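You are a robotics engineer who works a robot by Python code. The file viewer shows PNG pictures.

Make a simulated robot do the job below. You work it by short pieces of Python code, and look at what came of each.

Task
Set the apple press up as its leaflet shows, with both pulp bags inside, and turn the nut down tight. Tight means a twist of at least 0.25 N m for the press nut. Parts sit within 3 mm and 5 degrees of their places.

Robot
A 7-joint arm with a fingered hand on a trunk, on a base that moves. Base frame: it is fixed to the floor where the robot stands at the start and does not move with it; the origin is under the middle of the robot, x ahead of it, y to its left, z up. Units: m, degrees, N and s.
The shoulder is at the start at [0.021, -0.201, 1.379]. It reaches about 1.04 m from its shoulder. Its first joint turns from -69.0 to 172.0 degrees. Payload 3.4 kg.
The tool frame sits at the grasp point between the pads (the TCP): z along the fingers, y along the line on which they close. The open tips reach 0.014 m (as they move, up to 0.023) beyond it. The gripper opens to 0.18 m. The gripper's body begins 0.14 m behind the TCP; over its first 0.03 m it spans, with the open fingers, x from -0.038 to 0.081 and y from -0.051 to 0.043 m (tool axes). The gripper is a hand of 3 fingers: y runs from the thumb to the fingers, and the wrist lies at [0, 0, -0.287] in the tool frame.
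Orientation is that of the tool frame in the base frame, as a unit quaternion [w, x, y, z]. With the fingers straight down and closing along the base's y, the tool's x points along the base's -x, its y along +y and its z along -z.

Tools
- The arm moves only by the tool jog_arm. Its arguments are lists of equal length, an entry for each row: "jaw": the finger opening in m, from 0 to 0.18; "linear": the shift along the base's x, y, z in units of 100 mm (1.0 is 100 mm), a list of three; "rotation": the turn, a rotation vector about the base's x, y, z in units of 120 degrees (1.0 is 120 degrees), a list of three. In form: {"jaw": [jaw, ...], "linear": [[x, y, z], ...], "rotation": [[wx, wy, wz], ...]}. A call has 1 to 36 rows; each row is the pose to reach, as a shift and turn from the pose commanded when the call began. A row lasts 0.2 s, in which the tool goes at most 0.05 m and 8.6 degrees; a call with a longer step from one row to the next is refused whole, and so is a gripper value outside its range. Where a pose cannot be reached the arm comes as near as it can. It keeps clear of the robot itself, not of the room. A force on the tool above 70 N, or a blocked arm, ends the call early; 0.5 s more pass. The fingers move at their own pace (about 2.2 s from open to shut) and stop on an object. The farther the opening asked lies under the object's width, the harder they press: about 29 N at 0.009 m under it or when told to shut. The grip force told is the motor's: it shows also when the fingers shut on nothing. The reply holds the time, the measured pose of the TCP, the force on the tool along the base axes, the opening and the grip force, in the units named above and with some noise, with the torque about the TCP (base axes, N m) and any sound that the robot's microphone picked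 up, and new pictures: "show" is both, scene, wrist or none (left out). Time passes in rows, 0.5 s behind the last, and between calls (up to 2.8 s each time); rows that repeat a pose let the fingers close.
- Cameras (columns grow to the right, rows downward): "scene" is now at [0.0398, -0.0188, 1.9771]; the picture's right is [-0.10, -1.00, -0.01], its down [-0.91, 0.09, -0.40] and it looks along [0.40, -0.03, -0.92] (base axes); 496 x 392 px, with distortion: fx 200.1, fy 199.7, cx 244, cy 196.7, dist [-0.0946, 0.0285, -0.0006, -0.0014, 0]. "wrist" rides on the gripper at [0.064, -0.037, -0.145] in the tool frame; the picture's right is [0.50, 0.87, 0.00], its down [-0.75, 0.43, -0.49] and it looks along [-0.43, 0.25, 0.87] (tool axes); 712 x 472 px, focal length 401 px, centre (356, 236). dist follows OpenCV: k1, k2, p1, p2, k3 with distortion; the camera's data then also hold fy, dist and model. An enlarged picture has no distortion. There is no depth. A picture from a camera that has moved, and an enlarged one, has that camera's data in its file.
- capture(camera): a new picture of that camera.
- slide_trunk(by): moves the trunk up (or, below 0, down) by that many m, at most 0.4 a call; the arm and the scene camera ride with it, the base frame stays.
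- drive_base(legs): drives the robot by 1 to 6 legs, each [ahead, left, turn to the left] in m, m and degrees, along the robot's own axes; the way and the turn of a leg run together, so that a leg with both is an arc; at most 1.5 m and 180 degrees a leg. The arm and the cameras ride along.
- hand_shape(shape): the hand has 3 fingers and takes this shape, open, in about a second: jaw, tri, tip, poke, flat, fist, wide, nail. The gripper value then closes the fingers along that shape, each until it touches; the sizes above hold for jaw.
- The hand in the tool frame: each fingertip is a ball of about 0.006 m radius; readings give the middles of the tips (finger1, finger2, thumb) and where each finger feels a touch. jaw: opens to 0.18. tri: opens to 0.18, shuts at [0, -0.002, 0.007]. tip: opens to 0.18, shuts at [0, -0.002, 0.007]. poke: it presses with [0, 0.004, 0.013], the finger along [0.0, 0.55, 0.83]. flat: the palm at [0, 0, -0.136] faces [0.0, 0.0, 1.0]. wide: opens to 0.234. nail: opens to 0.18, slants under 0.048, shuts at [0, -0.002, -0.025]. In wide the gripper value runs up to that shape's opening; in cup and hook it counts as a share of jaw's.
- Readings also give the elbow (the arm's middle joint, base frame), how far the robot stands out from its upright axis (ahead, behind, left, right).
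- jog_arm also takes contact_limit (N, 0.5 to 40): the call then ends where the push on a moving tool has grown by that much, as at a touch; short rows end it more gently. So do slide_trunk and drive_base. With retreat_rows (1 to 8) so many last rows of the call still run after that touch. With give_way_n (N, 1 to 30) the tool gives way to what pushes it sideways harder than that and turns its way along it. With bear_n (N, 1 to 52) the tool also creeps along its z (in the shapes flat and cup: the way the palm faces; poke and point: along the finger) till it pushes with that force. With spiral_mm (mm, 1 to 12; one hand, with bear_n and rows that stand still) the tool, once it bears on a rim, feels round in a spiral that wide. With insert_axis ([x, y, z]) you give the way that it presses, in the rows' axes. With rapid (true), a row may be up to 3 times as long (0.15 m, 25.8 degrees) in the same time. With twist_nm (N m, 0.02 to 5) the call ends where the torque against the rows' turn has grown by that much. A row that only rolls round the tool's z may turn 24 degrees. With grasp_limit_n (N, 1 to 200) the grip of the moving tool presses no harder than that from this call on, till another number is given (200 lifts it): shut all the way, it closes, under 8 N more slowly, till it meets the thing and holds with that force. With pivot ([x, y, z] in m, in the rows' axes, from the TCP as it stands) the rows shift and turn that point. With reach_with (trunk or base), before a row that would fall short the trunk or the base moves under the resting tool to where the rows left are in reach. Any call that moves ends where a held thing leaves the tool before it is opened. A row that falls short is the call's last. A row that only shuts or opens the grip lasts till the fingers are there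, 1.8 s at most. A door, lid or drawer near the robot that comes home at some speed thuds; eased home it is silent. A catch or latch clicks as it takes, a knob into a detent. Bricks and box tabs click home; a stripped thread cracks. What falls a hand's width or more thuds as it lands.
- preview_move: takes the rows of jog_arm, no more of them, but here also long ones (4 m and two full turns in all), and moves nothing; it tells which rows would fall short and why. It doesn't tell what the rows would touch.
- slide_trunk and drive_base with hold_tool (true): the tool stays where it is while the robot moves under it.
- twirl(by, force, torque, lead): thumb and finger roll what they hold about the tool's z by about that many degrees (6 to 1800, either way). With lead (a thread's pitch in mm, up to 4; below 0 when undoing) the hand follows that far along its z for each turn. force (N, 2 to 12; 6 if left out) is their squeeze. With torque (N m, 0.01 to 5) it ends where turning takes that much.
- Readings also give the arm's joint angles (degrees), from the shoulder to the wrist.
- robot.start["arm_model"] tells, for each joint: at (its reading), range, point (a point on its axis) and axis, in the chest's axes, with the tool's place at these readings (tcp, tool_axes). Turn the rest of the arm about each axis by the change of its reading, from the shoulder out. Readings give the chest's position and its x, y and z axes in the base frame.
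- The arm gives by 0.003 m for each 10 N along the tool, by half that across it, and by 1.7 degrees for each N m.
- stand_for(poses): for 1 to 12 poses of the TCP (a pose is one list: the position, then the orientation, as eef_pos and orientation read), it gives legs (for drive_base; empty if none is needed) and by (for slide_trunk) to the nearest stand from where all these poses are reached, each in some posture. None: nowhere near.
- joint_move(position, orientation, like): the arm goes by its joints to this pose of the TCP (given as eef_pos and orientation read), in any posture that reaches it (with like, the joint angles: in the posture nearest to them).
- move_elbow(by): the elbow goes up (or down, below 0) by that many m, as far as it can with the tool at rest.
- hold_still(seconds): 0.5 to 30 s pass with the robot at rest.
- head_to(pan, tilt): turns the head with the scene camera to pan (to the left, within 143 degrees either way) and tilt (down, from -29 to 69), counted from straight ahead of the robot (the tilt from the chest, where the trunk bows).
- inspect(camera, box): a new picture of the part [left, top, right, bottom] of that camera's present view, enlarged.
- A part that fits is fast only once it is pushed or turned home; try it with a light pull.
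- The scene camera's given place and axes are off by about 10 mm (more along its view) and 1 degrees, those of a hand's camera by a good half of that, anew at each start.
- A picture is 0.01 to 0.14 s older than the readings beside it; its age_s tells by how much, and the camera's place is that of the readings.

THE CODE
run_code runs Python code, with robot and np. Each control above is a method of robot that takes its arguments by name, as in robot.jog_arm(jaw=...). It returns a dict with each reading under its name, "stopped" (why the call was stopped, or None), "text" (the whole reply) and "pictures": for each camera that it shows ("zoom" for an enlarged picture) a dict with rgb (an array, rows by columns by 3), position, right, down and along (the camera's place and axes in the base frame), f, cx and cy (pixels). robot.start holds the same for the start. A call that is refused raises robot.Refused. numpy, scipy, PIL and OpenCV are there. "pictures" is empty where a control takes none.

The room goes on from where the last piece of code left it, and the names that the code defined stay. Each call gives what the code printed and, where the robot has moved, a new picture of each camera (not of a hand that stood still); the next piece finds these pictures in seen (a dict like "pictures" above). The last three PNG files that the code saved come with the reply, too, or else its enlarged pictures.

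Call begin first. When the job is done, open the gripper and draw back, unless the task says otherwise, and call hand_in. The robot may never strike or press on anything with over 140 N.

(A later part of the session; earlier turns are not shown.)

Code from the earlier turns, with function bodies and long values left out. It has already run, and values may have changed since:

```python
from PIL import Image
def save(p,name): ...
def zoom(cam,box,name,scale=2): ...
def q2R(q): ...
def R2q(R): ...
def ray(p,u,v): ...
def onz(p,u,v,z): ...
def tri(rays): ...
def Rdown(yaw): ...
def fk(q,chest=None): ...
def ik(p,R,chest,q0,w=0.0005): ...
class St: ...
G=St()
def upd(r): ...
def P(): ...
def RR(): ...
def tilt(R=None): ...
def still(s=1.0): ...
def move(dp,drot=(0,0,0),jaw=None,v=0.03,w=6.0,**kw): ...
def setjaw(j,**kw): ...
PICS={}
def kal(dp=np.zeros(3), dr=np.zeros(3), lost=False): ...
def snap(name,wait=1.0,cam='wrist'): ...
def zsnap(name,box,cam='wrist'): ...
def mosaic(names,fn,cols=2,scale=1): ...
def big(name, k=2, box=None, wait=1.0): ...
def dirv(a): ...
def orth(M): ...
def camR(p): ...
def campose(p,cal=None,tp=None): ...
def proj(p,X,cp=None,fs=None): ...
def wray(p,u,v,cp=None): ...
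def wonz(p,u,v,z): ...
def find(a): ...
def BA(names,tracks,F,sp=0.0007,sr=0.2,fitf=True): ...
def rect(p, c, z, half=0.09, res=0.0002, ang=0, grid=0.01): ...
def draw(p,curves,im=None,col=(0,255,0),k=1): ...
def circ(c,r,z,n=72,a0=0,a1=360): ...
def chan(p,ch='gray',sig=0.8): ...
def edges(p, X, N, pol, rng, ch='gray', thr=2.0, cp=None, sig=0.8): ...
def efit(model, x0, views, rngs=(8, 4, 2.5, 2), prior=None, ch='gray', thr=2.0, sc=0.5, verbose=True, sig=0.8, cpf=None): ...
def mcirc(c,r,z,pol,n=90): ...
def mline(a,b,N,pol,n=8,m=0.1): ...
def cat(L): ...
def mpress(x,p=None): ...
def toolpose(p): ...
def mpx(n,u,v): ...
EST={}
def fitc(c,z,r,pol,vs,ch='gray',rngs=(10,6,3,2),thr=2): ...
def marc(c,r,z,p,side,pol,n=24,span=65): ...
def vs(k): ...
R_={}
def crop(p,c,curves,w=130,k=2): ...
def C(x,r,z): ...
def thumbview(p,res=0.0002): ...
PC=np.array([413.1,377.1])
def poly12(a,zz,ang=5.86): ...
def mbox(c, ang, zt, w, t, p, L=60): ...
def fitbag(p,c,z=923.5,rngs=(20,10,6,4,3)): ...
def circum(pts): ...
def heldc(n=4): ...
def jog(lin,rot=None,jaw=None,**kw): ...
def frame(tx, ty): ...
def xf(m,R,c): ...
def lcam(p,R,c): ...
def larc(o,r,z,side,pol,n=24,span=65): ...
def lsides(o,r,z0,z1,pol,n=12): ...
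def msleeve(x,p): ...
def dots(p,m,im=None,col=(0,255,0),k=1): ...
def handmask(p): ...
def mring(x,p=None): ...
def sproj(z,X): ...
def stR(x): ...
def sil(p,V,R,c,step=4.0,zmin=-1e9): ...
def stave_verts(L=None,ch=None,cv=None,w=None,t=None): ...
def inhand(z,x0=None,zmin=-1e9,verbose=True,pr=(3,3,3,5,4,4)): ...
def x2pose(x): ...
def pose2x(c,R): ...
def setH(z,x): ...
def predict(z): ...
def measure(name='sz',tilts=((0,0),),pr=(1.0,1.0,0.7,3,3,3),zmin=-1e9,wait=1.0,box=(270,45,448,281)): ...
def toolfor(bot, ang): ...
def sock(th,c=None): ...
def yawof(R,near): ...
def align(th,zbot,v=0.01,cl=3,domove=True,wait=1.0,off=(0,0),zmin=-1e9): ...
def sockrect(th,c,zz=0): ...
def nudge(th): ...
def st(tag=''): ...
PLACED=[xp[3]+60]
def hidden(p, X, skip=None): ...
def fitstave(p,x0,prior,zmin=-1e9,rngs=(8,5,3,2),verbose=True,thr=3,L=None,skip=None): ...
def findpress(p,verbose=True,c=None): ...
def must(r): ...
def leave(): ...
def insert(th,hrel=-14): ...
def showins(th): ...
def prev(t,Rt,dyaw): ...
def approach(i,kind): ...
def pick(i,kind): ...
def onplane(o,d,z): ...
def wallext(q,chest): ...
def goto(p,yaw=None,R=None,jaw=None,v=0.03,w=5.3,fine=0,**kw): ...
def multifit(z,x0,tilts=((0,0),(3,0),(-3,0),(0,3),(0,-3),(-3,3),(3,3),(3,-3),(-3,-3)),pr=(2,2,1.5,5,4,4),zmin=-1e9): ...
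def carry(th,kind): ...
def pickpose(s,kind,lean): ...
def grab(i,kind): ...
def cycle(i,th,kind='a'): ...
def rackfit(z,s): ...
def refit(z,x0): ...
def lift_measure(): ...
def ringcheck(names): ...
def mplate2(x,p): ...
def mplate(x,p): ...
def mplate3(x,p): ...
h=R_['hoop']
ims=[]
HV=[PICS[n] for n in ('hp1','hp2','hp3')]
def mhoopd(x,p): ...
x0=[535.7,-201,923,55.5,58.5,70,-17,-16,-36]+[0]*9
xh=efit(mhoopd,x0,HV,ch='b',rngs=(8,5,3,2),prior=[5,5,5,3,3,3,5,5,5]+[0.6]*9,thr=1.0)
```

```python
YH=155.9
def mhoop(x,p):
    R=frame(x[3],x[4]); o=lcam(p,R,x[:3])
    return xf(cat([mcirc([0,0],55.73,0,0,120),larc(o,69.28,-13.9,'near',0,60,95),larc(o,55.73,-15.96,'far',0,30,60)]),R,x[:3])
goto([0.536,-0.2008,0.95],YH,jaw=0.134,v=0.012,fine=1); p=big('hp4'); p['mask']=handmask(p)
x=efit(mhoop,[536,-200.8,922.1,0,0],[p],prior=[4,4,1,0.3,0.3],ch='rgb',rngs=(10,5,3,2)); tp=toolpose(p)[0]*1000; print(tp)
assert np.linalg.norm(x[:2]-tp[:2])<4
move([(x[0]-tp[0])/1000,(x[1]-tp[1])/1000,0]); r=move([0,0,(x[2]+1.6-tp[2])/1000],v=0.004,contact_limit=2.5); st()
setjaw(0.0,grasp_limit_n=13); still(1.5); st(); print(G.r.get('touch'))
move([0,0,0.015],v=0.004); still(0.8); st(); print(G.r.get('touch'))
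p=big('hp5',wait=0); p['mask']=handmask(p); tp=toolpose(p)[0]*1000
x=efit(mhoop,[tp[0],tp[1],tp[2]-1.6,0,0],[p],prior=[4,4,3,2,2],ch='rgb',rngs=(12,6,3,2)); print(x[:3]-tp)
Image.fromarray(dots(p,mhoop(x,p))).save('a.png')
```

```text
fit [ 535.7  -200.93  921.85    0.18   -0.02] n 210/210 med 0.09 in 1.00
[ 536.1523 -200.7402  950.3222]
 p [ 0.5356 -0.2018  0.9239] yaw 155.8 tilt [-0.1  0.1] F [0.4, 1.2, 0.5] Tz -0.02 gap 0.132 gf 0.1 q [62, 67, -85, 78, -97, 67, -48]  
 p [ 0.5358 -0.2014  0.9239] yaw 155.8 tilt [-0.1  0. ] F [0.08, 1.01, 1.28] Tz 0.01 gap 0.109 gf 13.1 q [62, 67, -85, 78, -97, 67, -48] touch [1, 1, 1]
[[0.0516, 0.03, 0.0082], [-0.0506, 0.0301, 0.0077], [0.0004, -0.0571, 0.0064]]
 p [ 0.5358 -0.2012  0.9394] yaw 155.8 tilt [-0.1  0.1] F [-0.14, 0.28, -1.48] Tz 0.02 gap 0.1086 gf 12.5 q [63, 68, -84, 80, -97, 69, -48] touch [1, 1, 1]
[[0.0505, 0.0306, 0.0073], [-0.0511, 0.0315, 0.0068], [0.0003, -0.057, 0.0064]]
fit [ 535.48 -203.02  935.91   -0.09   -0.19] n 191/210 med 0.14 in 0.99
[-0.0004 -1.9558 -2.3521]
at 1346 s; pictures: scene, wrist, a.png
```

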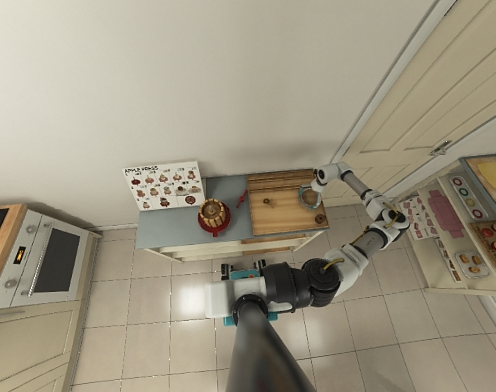

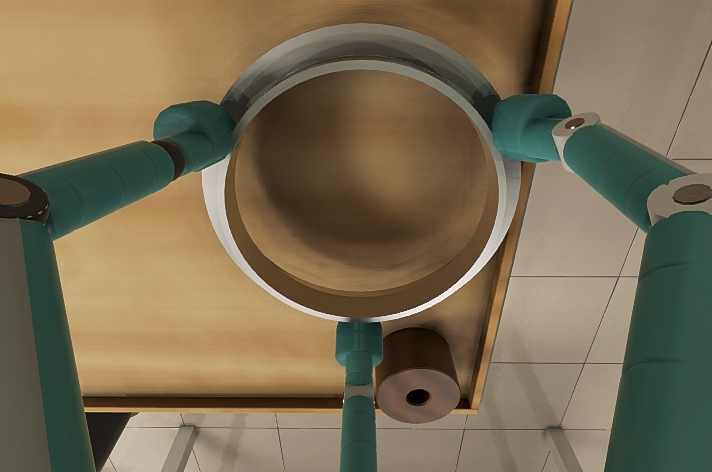

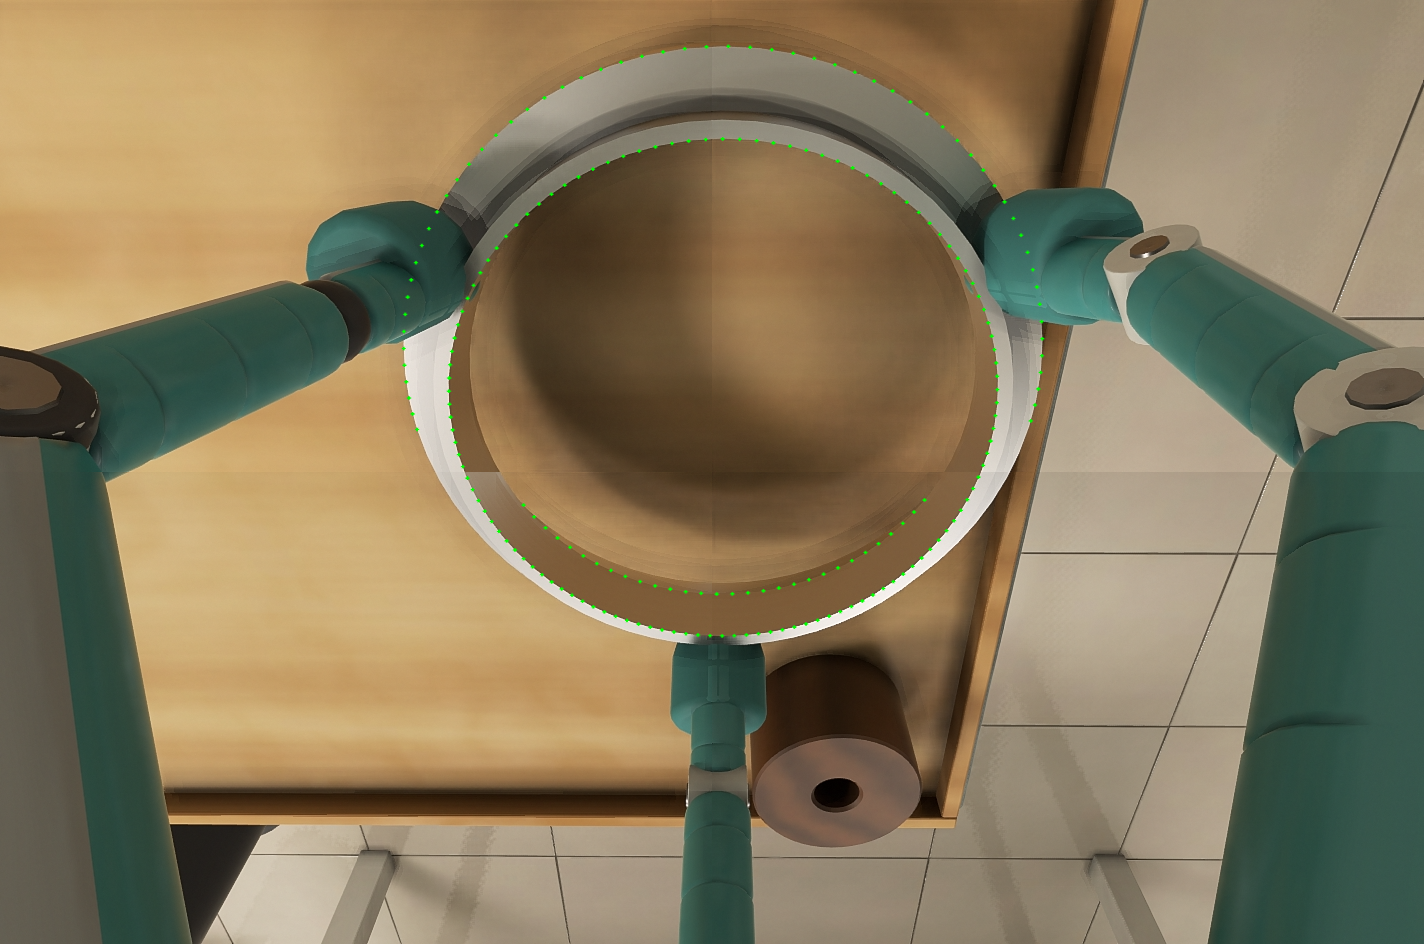

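```python
def mhoop(x,p):
    R=frame(x[3],x[4]); o=lcam(p,R,x[:3])
    return xf(cat([mcirc([0,0],55.73,0,0,120),larc(o,69.28,-13.9,'near',0,60,95)]),R,x[:3])
efit(lambda y,p:xf(larc(lcam(p,frame(x[3],x[4]),x[:3]),y[0],-35.3,'far',0,30,35),frame(x[3],x[4]),x[:3]),[66],[p],ch='rgb',rngs=(6,3))
HO=toolpose(p)[1].T@(x[:3]-tp)
goto([G.ep[0],G.ep[1],1.15],YH,v=0.02); goto([0.4131,0.379,1.15],YH,v=0.02); goto([0.4131,0.379,1.101],YH,v=0.01,contact_limit=3)
def mtops(c,p):
    L=[]; o=campose(p)[0]*1000
    for t in PLACED:
        s=np.r_[sock(t,c),c[2]+110.2]; er=np.r_[dirv(t),0]; et=np.r_[dirv(t+90),0]
        for n,d,u,h in ((er,6,et,12),(-er,6,et,12),(et,12,er,6),(-et,12,er,6)):
            if (o-s-n*d)@n<0: L.append(mline(s+n*d-u*h,s+n*d+u*h,n,0,6 if h==12 else 3,0.15))
    return cat(L)
def hoopalign():
    global HO
    p=big('hp6',wait=1.2); c=findpress(p); tp,Rt=toolpose(p); tp=tp*1000
    x=efit(mhoop,[*(tp+Rt@HO),0,0],[p],prior=[3,3,2,2,2],ch='rgb',rngs=(10,5,3,2)); HO=Rt.T@(x[:3]-tp)
    bot=x[:3]-frame(x[3],x[4])[:,2]*35.3
    print('hoop bottom over stave tops %.1f'%(bot[2]-c[2]-111.7),'err',(bot[:2]-c[:2]).round(2),'tilt',x[3:].round(2),HO.round(1))
    Image.fromarray(draw(p,[C(c,98.1,c[2]-4.4)],dots(p,mtops(c,p),dots(p,mhoop(x,p)),col=(255,0,255)))).save('a.png')
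    return p,c,x,bot
p,c,x,bot=hoopalign(); st()
```

```text
fit [67.2] n 30/30 med 0.09 in 1.00
fit [413.03 376.27 941.36] n 51/127 med 0.10 in 1.00
fit [ 412.36  377.44 1097.46   -0.27   -0.06] n 161/180 med 0.11 in 0.99
hoop bottom over stave tops 9.1 err [-0.5   1.21] tilt [-0.27 -0.06] [1.2 2.3 2.6]
 p [0.411  0.3796 1.1001] yaw 156.0 tilt [0.2 0.1] F [0.17, 0.17, -1.65] Tz 0.02 gap 0.1092 gf 12.5 q [80, 6, -85, 88, -101, 94, 21] touch [1, 1, 1]
at 1365 s; pictures: scene, wrist, a.png
```

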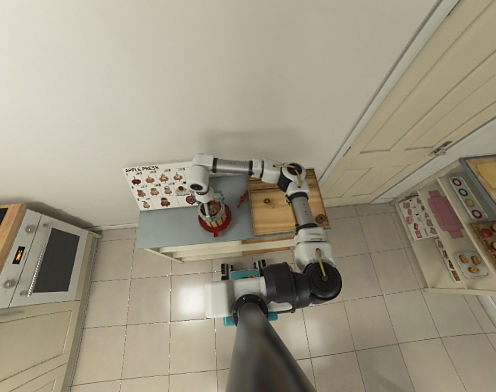

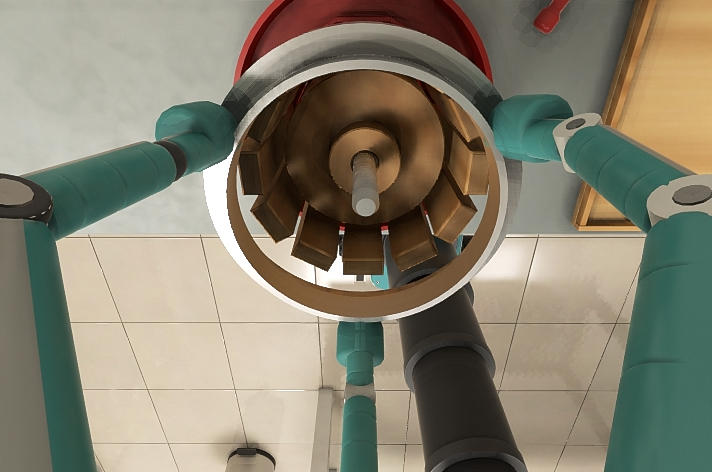

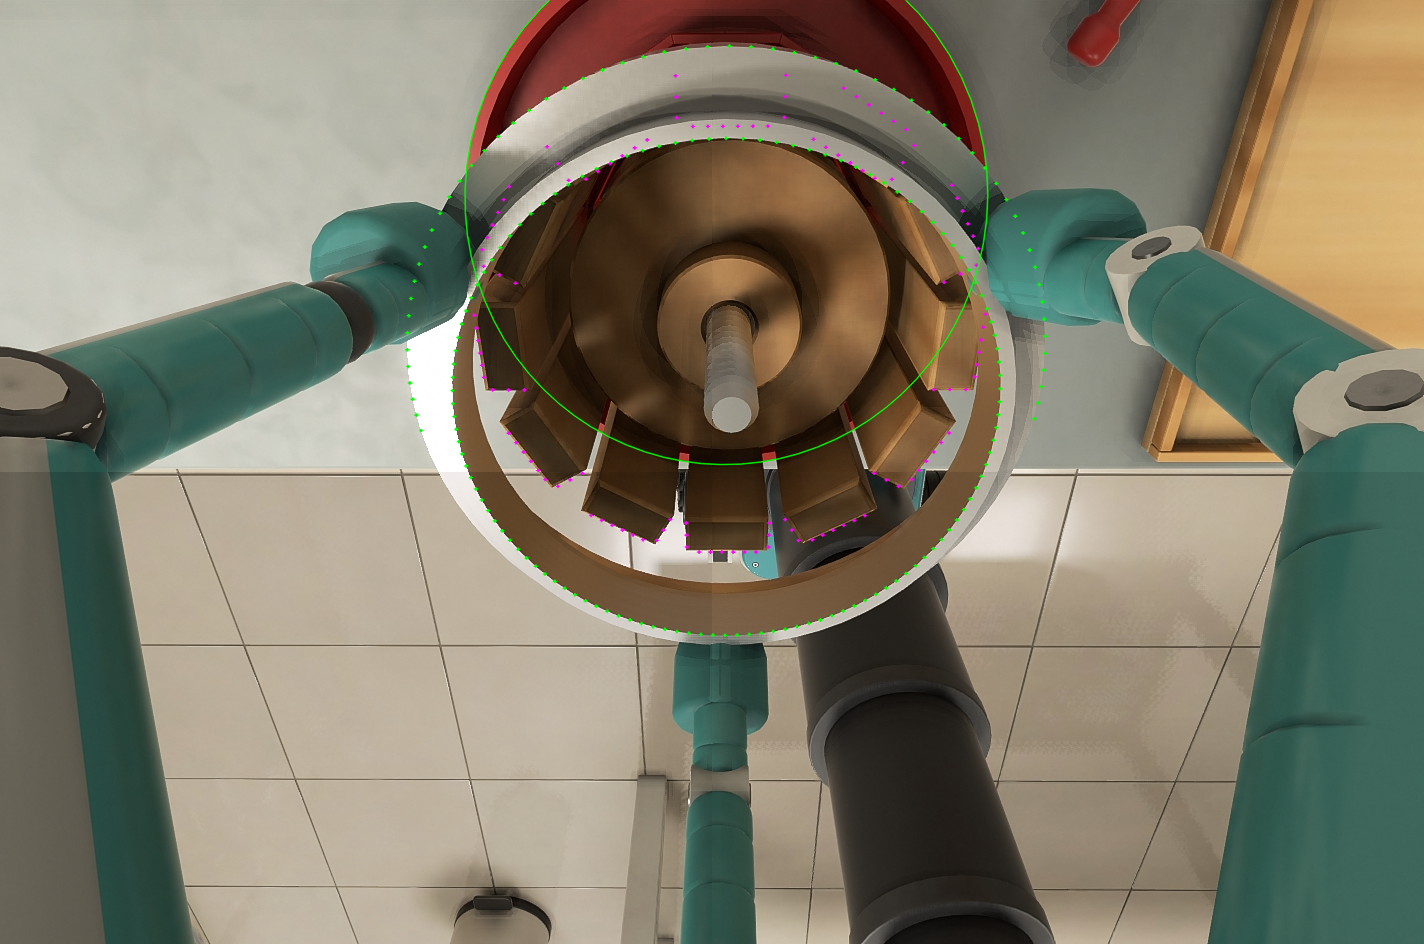

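```python
d=(c[:2]-bot[:2])/1000; move([d[0],d[1],0]); must(move([0,0,-0.006],v=0.003,contact_limit=2.5))
p,c,x,bot=hoopalign()
d=(c[:2]-bot[:2])/1000
if np.linalg.norm(d)>0.0005: move([d[0],d[1],0])
r=move([0,0,-0.026],v=0.002,contact_limit=3.0); still(0.6); st()
p,c,x,bot=hoopalign()
```

```text
fit [413.38 377.1  940.96] n 52/124 med 0.11 in 1.00
fit [ 412.85  376.75 1090.84   -0.33   -0.18] n 163/180 med 0.12 in 0.99
hoop bottom over stave tops 2.9 err [-0.33 -0.24] tilt [-0.33 -0.18] [1.2 2.5 2.5]
  !! stopped in row 19: the force on the tool changed by as much as was asked; the commanded pose now lies on the row's line, as far along as the tool got | 
 p [0.4124 0.3778 1.0715] yaw 156.0 tilt [0.2 0.1] F [-0.12, 0.08, -1.25] Tz -0.04 gap 0.109 gf 12.5 q [78, 6, -87, 88, -102, 92, 20] touch [1, 1, 1]
fit [413.1  376.5  940.31] n 54/120 med 0.11 in 1.00
fit [ 412.43  375.68 1068.58   -0.34   -0.24] n 165/180 med 0.12 in 0.98
hoop bottom over stave tops -18.7 err [-0.45 -0.67] tilt [-0.34 -0.24] [1.2 2.5 2.5]
at 1374 s; pictures: scene, wrist, a.png
```

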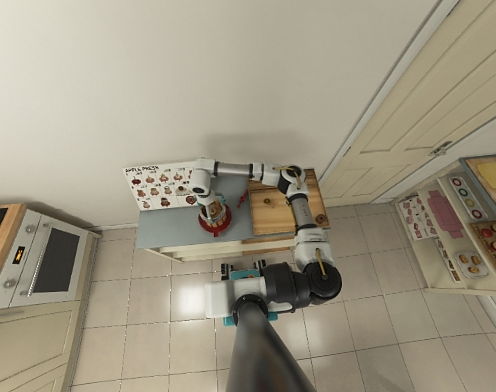

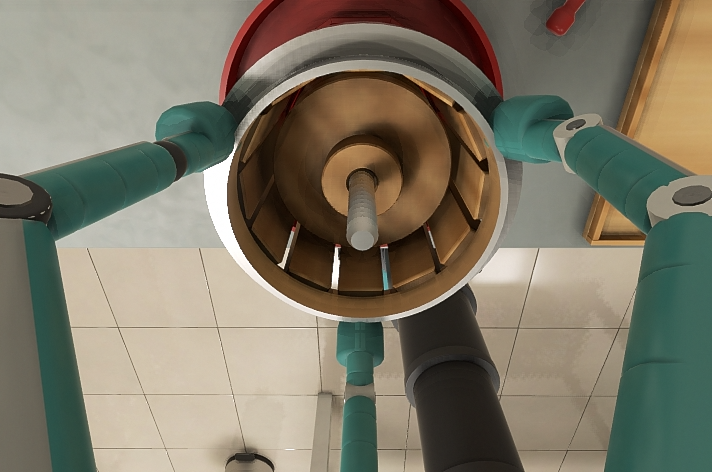

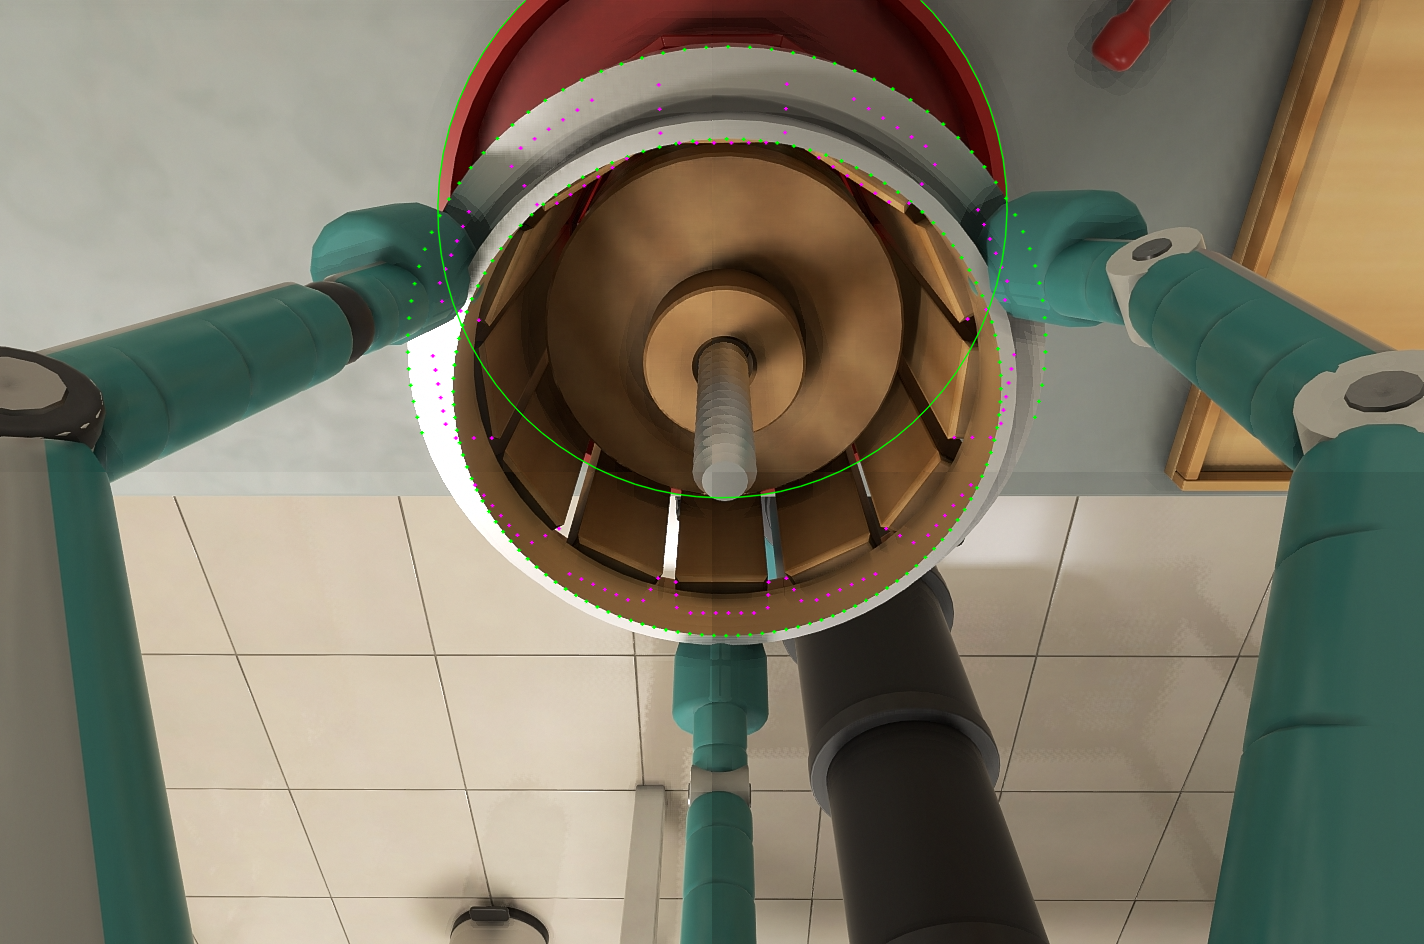

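```python
move([0.0004,0.0006,0]); move([0,0,-0.0009]); still(0.6); st()
setjaw(0.135); still(0.6); st()
must(move([0,0,0.03],v=0.006,contact_limit=3)); must(move([0,0,1.16-G.ep[2]],v=0.02))
p=big('hp7',wait=1.2); c=findpress(p)
x=efit(mhoop,[c[0],c[1],1068.5,0,0],[p],prior=[3,3,2,2,2],ch='rgb',rngs=(10,5,3,2)); print('hoop rel',x[:3]-c)
Image.fromarray(dots(p,mhoop(x,p))).save('a.png')
```

```text
p [0.4131 0.3806 1.0739] yaw 156.0 tilt [0.2 0.1] F [0.09, 0.49, -1.7] Tz -0.03 gap 0.1089 gf 13.2 q [78, 6, -86, 87, -102, 92, 20] touch [1, 1, 1]
 p [0.4124 0.3779 1.0734] yaw 156.0 tilt [0.2 0.1] F [0.08, -0.13, -0.13] Tz 0.0 gap 0.1345 gf 0.0 q [78, 6, -87, 87, -102, 92, 20]  
fit [412.48 377.   940.46] n 77/138 med 0.07 in 1.00
fit [ 413.02  376.18 1068.45   -0.     -0.08] n 178/180 med 0.08 in 0.99
hoop rel [  0.5397  -0.8209 127.9891]
at 1383 s; pictures: scene, wrist, a.png
```

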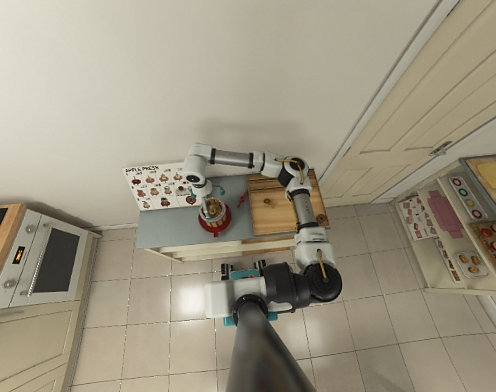

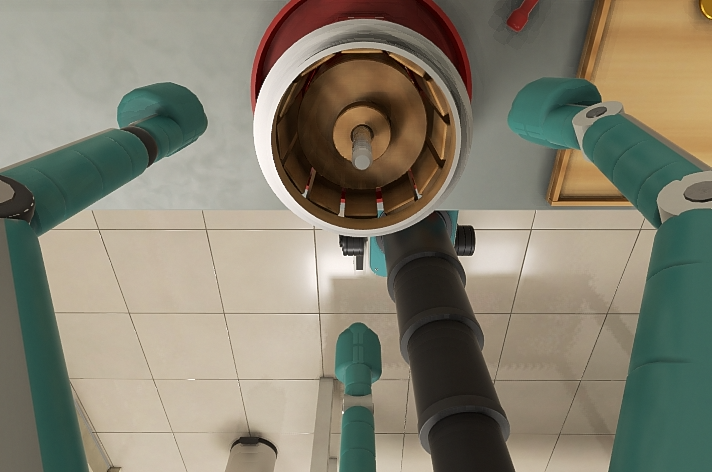

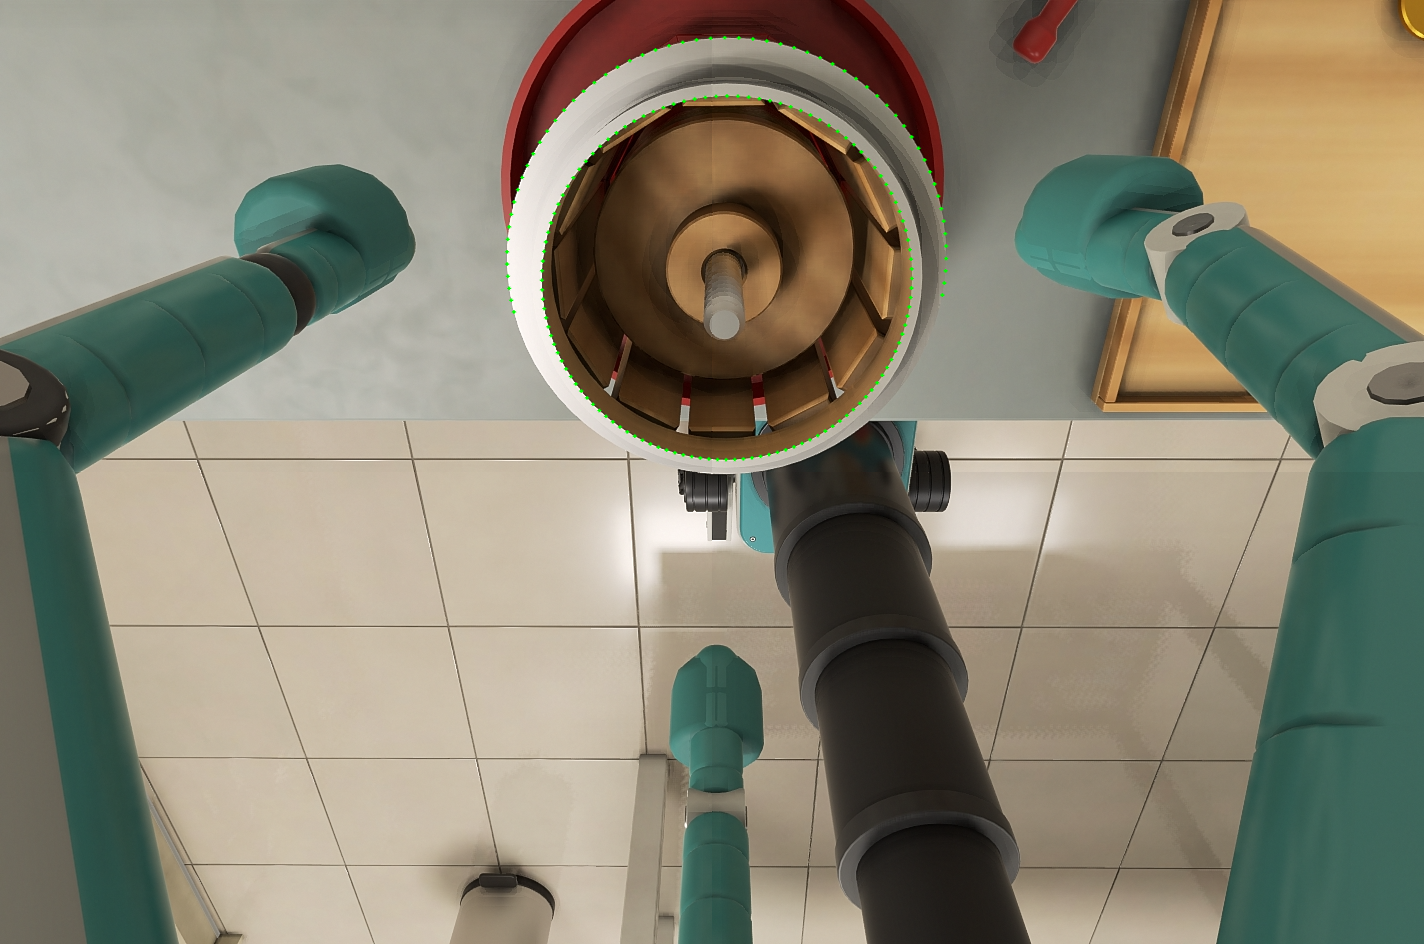

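```python
bl=R_['block']; YB=150
def mblock(x,p):
    R=frame(x[3],x[4]); o=lcam(p,R,x[:3])
    return xf(cat([larc(o,7.1,0,'near',0,20,80),larc(o,25.9,-0.7,'far',0,40,100),larc(o,25.9,-34.3,'near',0,40,65)]),R,x[:3])
goto([0.42,0.1,1.16],YB,jaw=0.072); goto([bl[0]/1000,bl[1]/1000,1.05],YB); goto([bl[0]/1000,bl[1]/1000,0.95],YB,v=0.015,fine=1); p=big('bl1'); p['mask']=handmask(p); st()
x=efit(mblock,[bl[0],bl[1],922,0,0],[p],prior=[5,5,1,0.2,0.2],ch='rgb'); tp=toolpose(p)[0]*1000; print(tp)
im1=dots(p,mblock(x,p))
assert np.linalg.norm(x[:2]-tp[:2])<4 and G.fitq[3]>0.7
move([(x[0]-tp[0])/1000,(x[1]-tp[1])/1000,0]); must(move([0,0,(921-tp[2])/1000],v=0.005,contact_limit=2.5))
setjaw(0.0,grasp_limit_n=7); still(1.5); st(); print(G.r.get('touch'))
move([0,0,0.03],v=0.008); p=big('bl2'); p['mask']=handmask(p); st(); tp=toolpose(p)[0]*1000
x=efit(mblock,[tp[0],tp[1],tp[2]+1,0,0],[p],prior=[4,4,3,2,2],ch='rgb',rngs=(12,6,3,2)); print(x[:3]-tp)
mosaic([im1[150:650,400:1030],dots(p,mblock(x,p))[150:650,400:1030]],'a.png',scale=1.4)
```

```text
p [ 0.4057 -0.2503  0.9509] yaw 149.6 tilt [0.2 0.2] F [-0.01, 0.07, -0.13] Tz 0.03 gap 0.071 gf 0.0 q [55, 87, -84, 100, -97, 62, -40]  
fit [ 405.62 -251.74  920.16    0.44   -0.38] n 100/100 med 0.21 in 0.91
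[ 406.2654 -249.5527  950.4624]
 p [ 0.4057 -0.2528  0.9203] yaw 149.6 tilt [0.2 0.2] F [-0.17, 0.02, 0.17] Tz -0.01 gap 0.0443 gf 6.8 q [53, 85, -85, 96, -98, 58, -41] touch [1, 1, 1]
[[0.0214, 0.0129, 0.0066], [-0.0205, 0.0141, 0.007], [0.0004, -0.0229, 0.0071]]
 p [ 0.4066 -0.2543  0.9506] yaw 149.6 tilt [0.2 0.2] F [0.34, -0.09, -0.56] Tz -0.01 gap 0.0444 gf 7.5 q [54, 88, -83, 99, -97, 62, -41] touch [1, 1, 1]
fit [ 405.89 -254.47  951.25    0.64   -0.69] n 86/100 med 0.11 in 0.99
[ 0.3429 -2.1983  0.7515]
at 1405 s; pictures: scene, wrist, a.png
```

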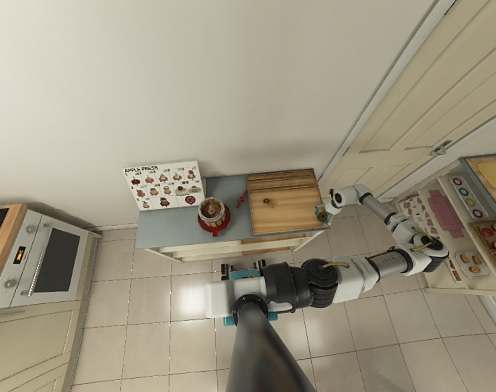

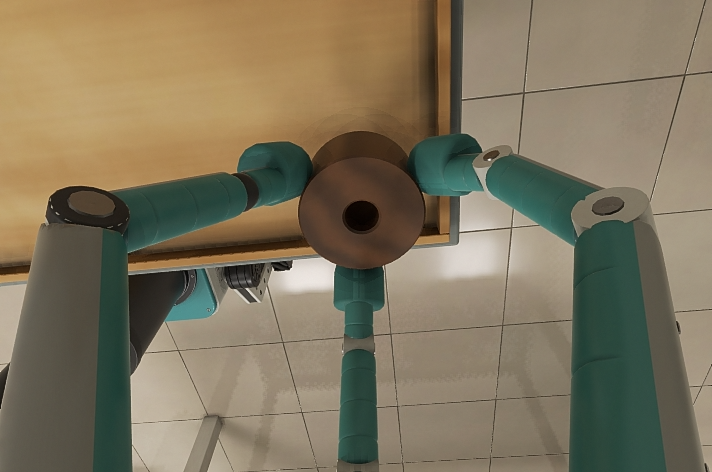

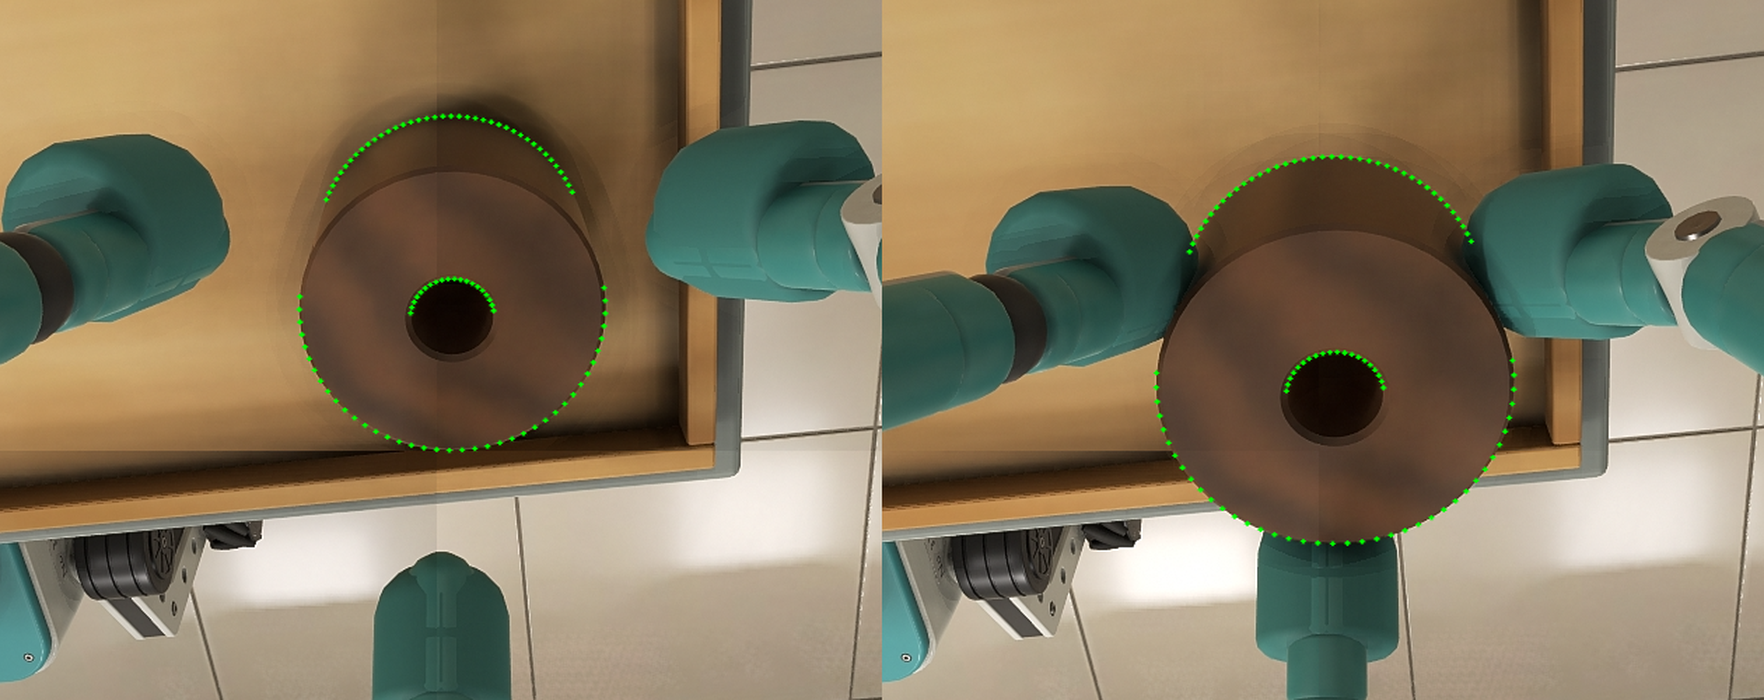

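```python
BO=toolpose(p)[1].T@(x[:3]-tp)
goto([G.ep[0],G.ep[1],1.15],YB,v=0.025); goto([0.4128,0.379,1.15],YB,v=0.025); goto([0.4128,0.379,1.132],YB,v=0.008,fine=1)
p=big('bl3',wait=1.5); st(); c=findpress(p); tp,Rt=toolpose(p); tp=tp*1000
hx=efit(mhoop,[c[0]+0.5,c[1]-0.8,c[2]+128,0,0],[p],prior=[2,2,1,0.1,0.1],ch='rgb',rngs=(6,3,2)); print('via hoop',hx[:2]-[0.54,-0.82])
x=efit(mblock,[*(tp+Rt@BO),0.3,-0.3],[p],prior=[3,3,2,2,2],ch='rgb',rngs=(10,5,3,2)); bot=x[:3]-frame(x[3],x[4])[:,2]*35; print(x[:3]-tp,'err',bot[:2]-c[:2],bot[2])
Image.fromarray(draw(p,[C(c,98.1,c[2]-4.4)],dots(p,mblock(x,p)))).save('a.png')
```

```text
p [0.4137 0.3786 1.1327] yaw 150.1 tilt [ 0.1 -0.1] F [-0.11, -0.01, -0.23] Tz 0.0 gap 0.0444 gf 6.9 q [80, 6, -80, 88, -101, 99, 26] touch [1, 1, 1]
fit [412.69 377.06 941.03] n 68/133 med 0.09 in 1.00
fit [ 413.3   376.23 1068.89    0.04   -0.06] n 124/180 med 0.11 in 0.98
via hoop [412.7589 377.0527]
fit [ 413.49  376.92 1133.3     0.56   -0.5 ] n 80/100 med 0.10 in 0.96
[ 0.3245 -2.3075  0.6489] err [0.4617 0.1679] 1098.3006132894475
at 1420 s; pictures: scene, wrist, a.png
```

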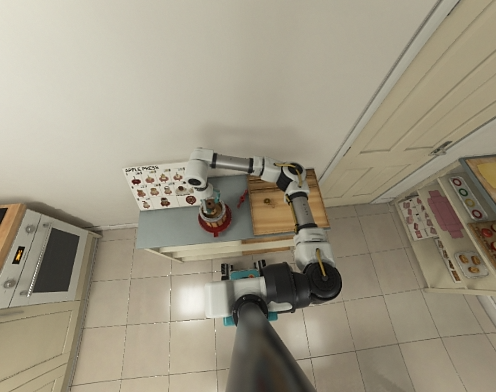

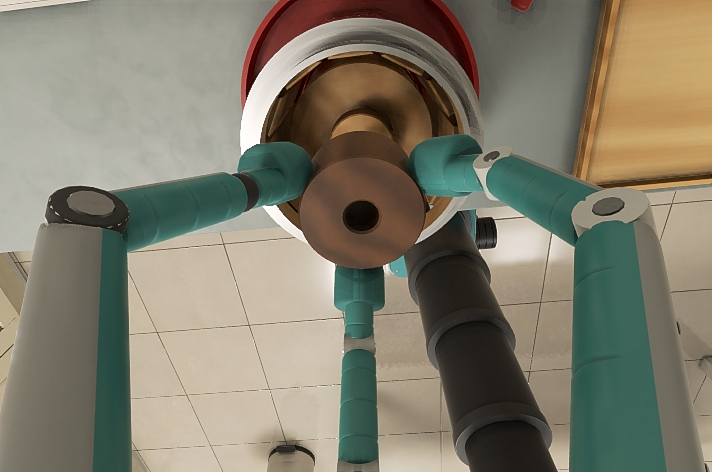

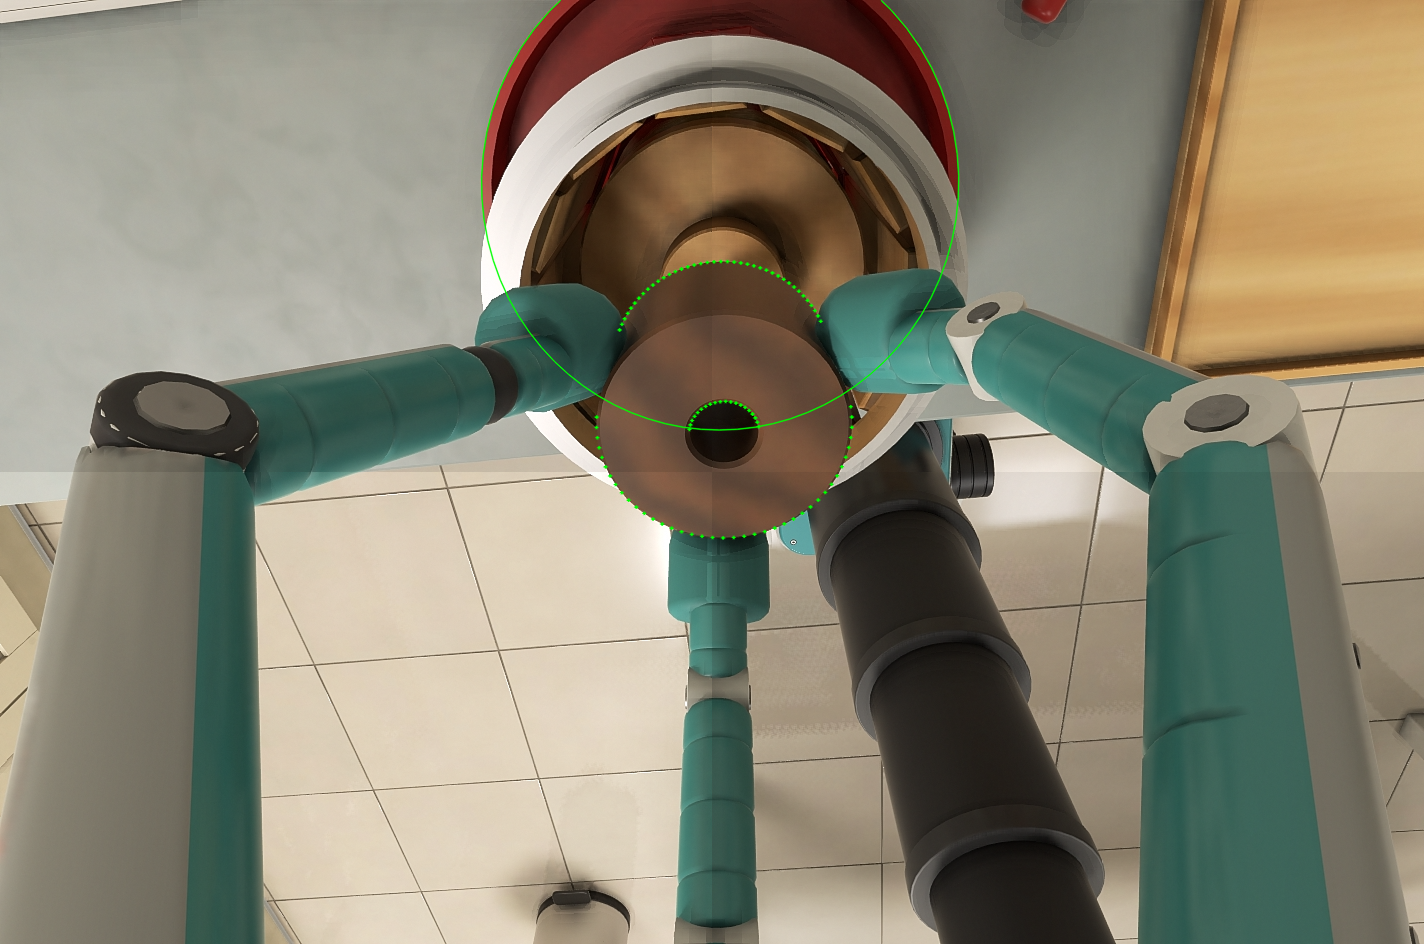

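```python
move([-0.0005,-0.0001,0])
must(move([0,0,-0.018],v=0.003,contact_limit=2.5)); must(move([0,0,1.08-G.ep[2]],v=0.006,contact_limit=2.5))
r=move([0,0,1.064-G.ep[2]],v=0.002,contact_limit=2.0); still(0.6); st()
assert r['stopped'] and P()[2]<1.073
setjaw(0.06); still(0.6); st()
must(move([0,0,0.03],v=0.006,contact_limit=3)); must(move([0,0,1.16-G.ep[2]],v=0.02)); setjaw(0.135)
p=big('bl4',wait=1.2); c=findpress(p)
hx=efit(mhoop,[c[0]+0.5,c[1]-0.8,c[2]+128,0,0],[p],prior=[2,2,1,1,1],ch='rgb',rngs=(6,3,2)); print('hoop rel',hx[:3]-c)
x=efit(mblock,[c[0],c[1],1070,0,0],[p],prior=[1,1,4,0.5,0.5],ch='rgb',rngs=(10,5,3,2)); print('block rel',x[:3]-c)
Image.fromarray(dots(p,mblock(x,p))[:560,400:1030]).resize((1260,1120),Image.LANCZOS).save('a.png')
```

```text
!! stopped in row 11: the force on the tool changed by as much as was asked; the commanded pose now lies on the row's line, as far along as the tool got | 
 p [0.4122 0.3792 1.0691] yaw 150.1 tilt [ 0.1 -0.3] F [0.09, 0.35, 0.07] Tz 0.04 gap 0.0448 gf 6.8 q [75, 6, -84, 87, -105, 94, 25] touch [1, 1, 1]
 p [0.4123 0.3791 1.0689] yaw 150.1 tilt [ 0.1 -0.1] F [0.08, 0.03, 0.09] Tz 0.02 gap 0.0598 gf 0.0 q [75, 6, -84, 87, -105, 94, 25]  
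fit [412.02 377.53 940.64] n 74/139 med 0.09 in 1.00
fit [ 412.75  376.54 1068.61    0.06   -0.17] n 178/180 med 0.08 in 1.00
hoop rel [  0.7306  -0.9837 127.9688]
fit [ 412.71  378.2  1071.13    1.82    0.25] n 96/100 med 0.20 in 0.90
block rel [  0.6975   0.6779 130.4935]
at 1436 s; pictures: scene, wrist, a.png
```

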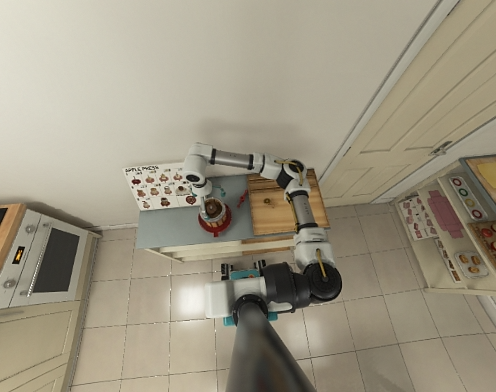

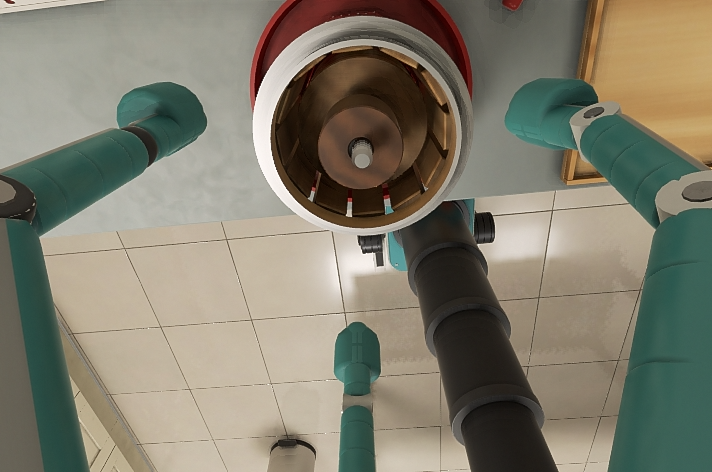

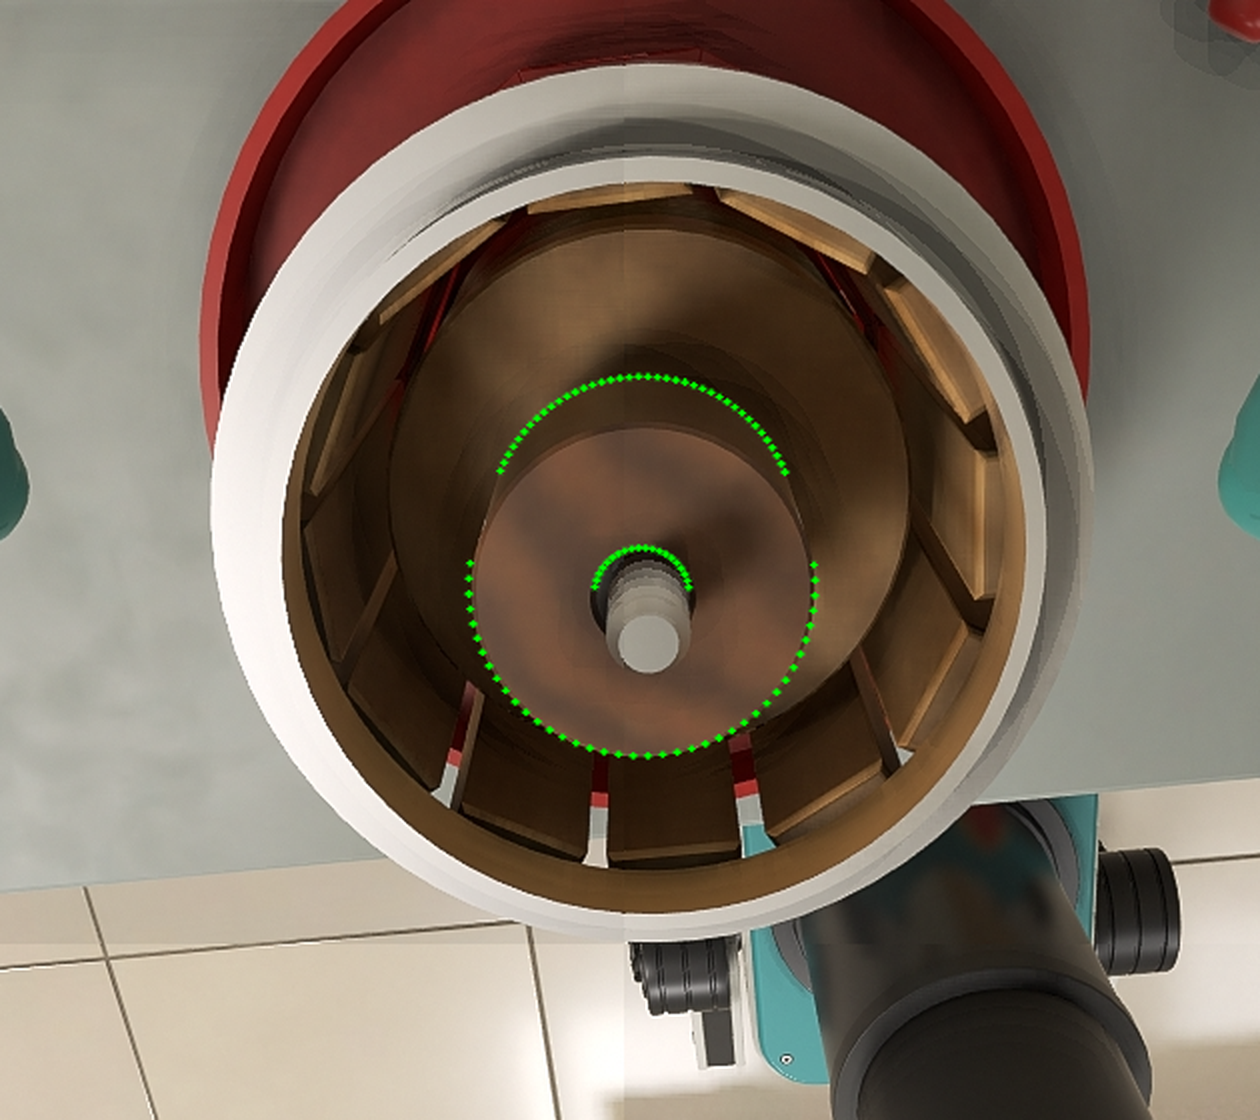

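```python
W0=EST['washer']
goto([0.48,0.2,1.16],150)
for n,yw,d,zz in (('w1',186,0.05,0.99),('w2',66,0.05,0.99),('w3',-10,0.03,0.97)):
    xy=W0[:2]-d*dirv(30+yw); goto([xy[0],xy[1],zz],yw,jaw=0.135); still(1.2)
    u,v=proj(snap('tmp',0),W0)[0]; p=big(n,k=4,box=(int(u-89),int(v-59),int(u-89)+178,int(v-59)+118),wait=0); p['mask']=handmask(p); st()
WV=[PICS[n] for n in ('w1','w2','w3')]
def mwash(x,p,ro=20,ri=7,t=5,ch=0.8):
    R=frame(x[3],x[4]); o=lcam(p,R,x[:3])
    return xf(cat([larc(o,ro,-ch,'far',0,40,80),larc(o,ro,-t+ch,'near',0,40,70),larc(o,ri,-ch*0.5,'near',0,20,70)]),R,x[:3])
def mwashd(x,p):
    i=[id(v) for v in WV].index(id(p)); y=x[:5].copy(); y[:3]+=x[8+3*i:11+3*i]; return mwash(y,p,x[5],x[6],x[7])
best=None
for tx,ty in ((10,5),(15,8),(5,10),(12,0)):
    xw=efit(mwashd,[*(W0*1000),tx,ty,20,7,5]+[0]*9,WV,ch='rgb',rngs=(16,8,5,3),prior=[4,4,4,10,10,2,2,2]+[0.6]*9,thr=2); q=G.fitq[0]*G.fitq[3]
    if best is None or q>best[0]: best=(q,xw)
xw=best[1]
mosaic([dots(p,mwashd(xw,p)) for p in WV],'a.png',scale=1.3)
```

```text
p [0.5679 0.0943 0.9905] yaw 185.5 tilt [-0.1  0.3] F [-0.13, 0.14, 0.14] Tz 0.01 gap 0.1343 gf 0.1 q [70, 40, -83, 83, -104, 83, -46]  
 p [0.5338 0.0144 0.9914] yaw 66.3 tilt [-0.2  0.3] F [-0.14, 0.15, -0.46] Tz 0.0 gap 0.1343 gf 0.1 q [62, 51, -73, 92, -108, 86, 69]  
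 p [0.4995 0.0554 0.9691] yaw -10.1 tilt [-0.4  0.2] F [-0.02, -0.13, 0.19] Tz 0.04 gap 0.1343 gf 0.1 q [55, 47, -68, 97, -113, 88, 151]  
fit [528.06  65.24 892.86  11.62   8.32  20.03   6.81   1.18  -0.28   0.32  -0.15   0.11  -0.27  -0.31   0.17  -0.05   0.44] n 300/300 med 0.21 in 0.86
fit [528.06  65.24 892.87  11.63   8.32  20.03   6.81   1.18  -0.28   0.32  -0.15   0.11  -0.26  -0.32   0.17  -0.05   0.44] n 299/300 med 0.21 in 0.87
fit [528.16  65.34 893.19  11.56   8.09  19.84   6.96   4.1   -0.18   0.35   0.49  -0.07  -0.17  -0.67   0.25  -0.18   0.15] n 294/300 med 0.33 in 0.85
fit [528.07  65.24 892.87  11.63   8.33  20.03   6.81   1.19  -0.28   0.32  -0.13   0.1   -0.26  -0.34   0.17  -0.06   0.43] n 296/300 med 0.21 in 0.88
at 1459 s; pictures: scene, wrist, a.png
```

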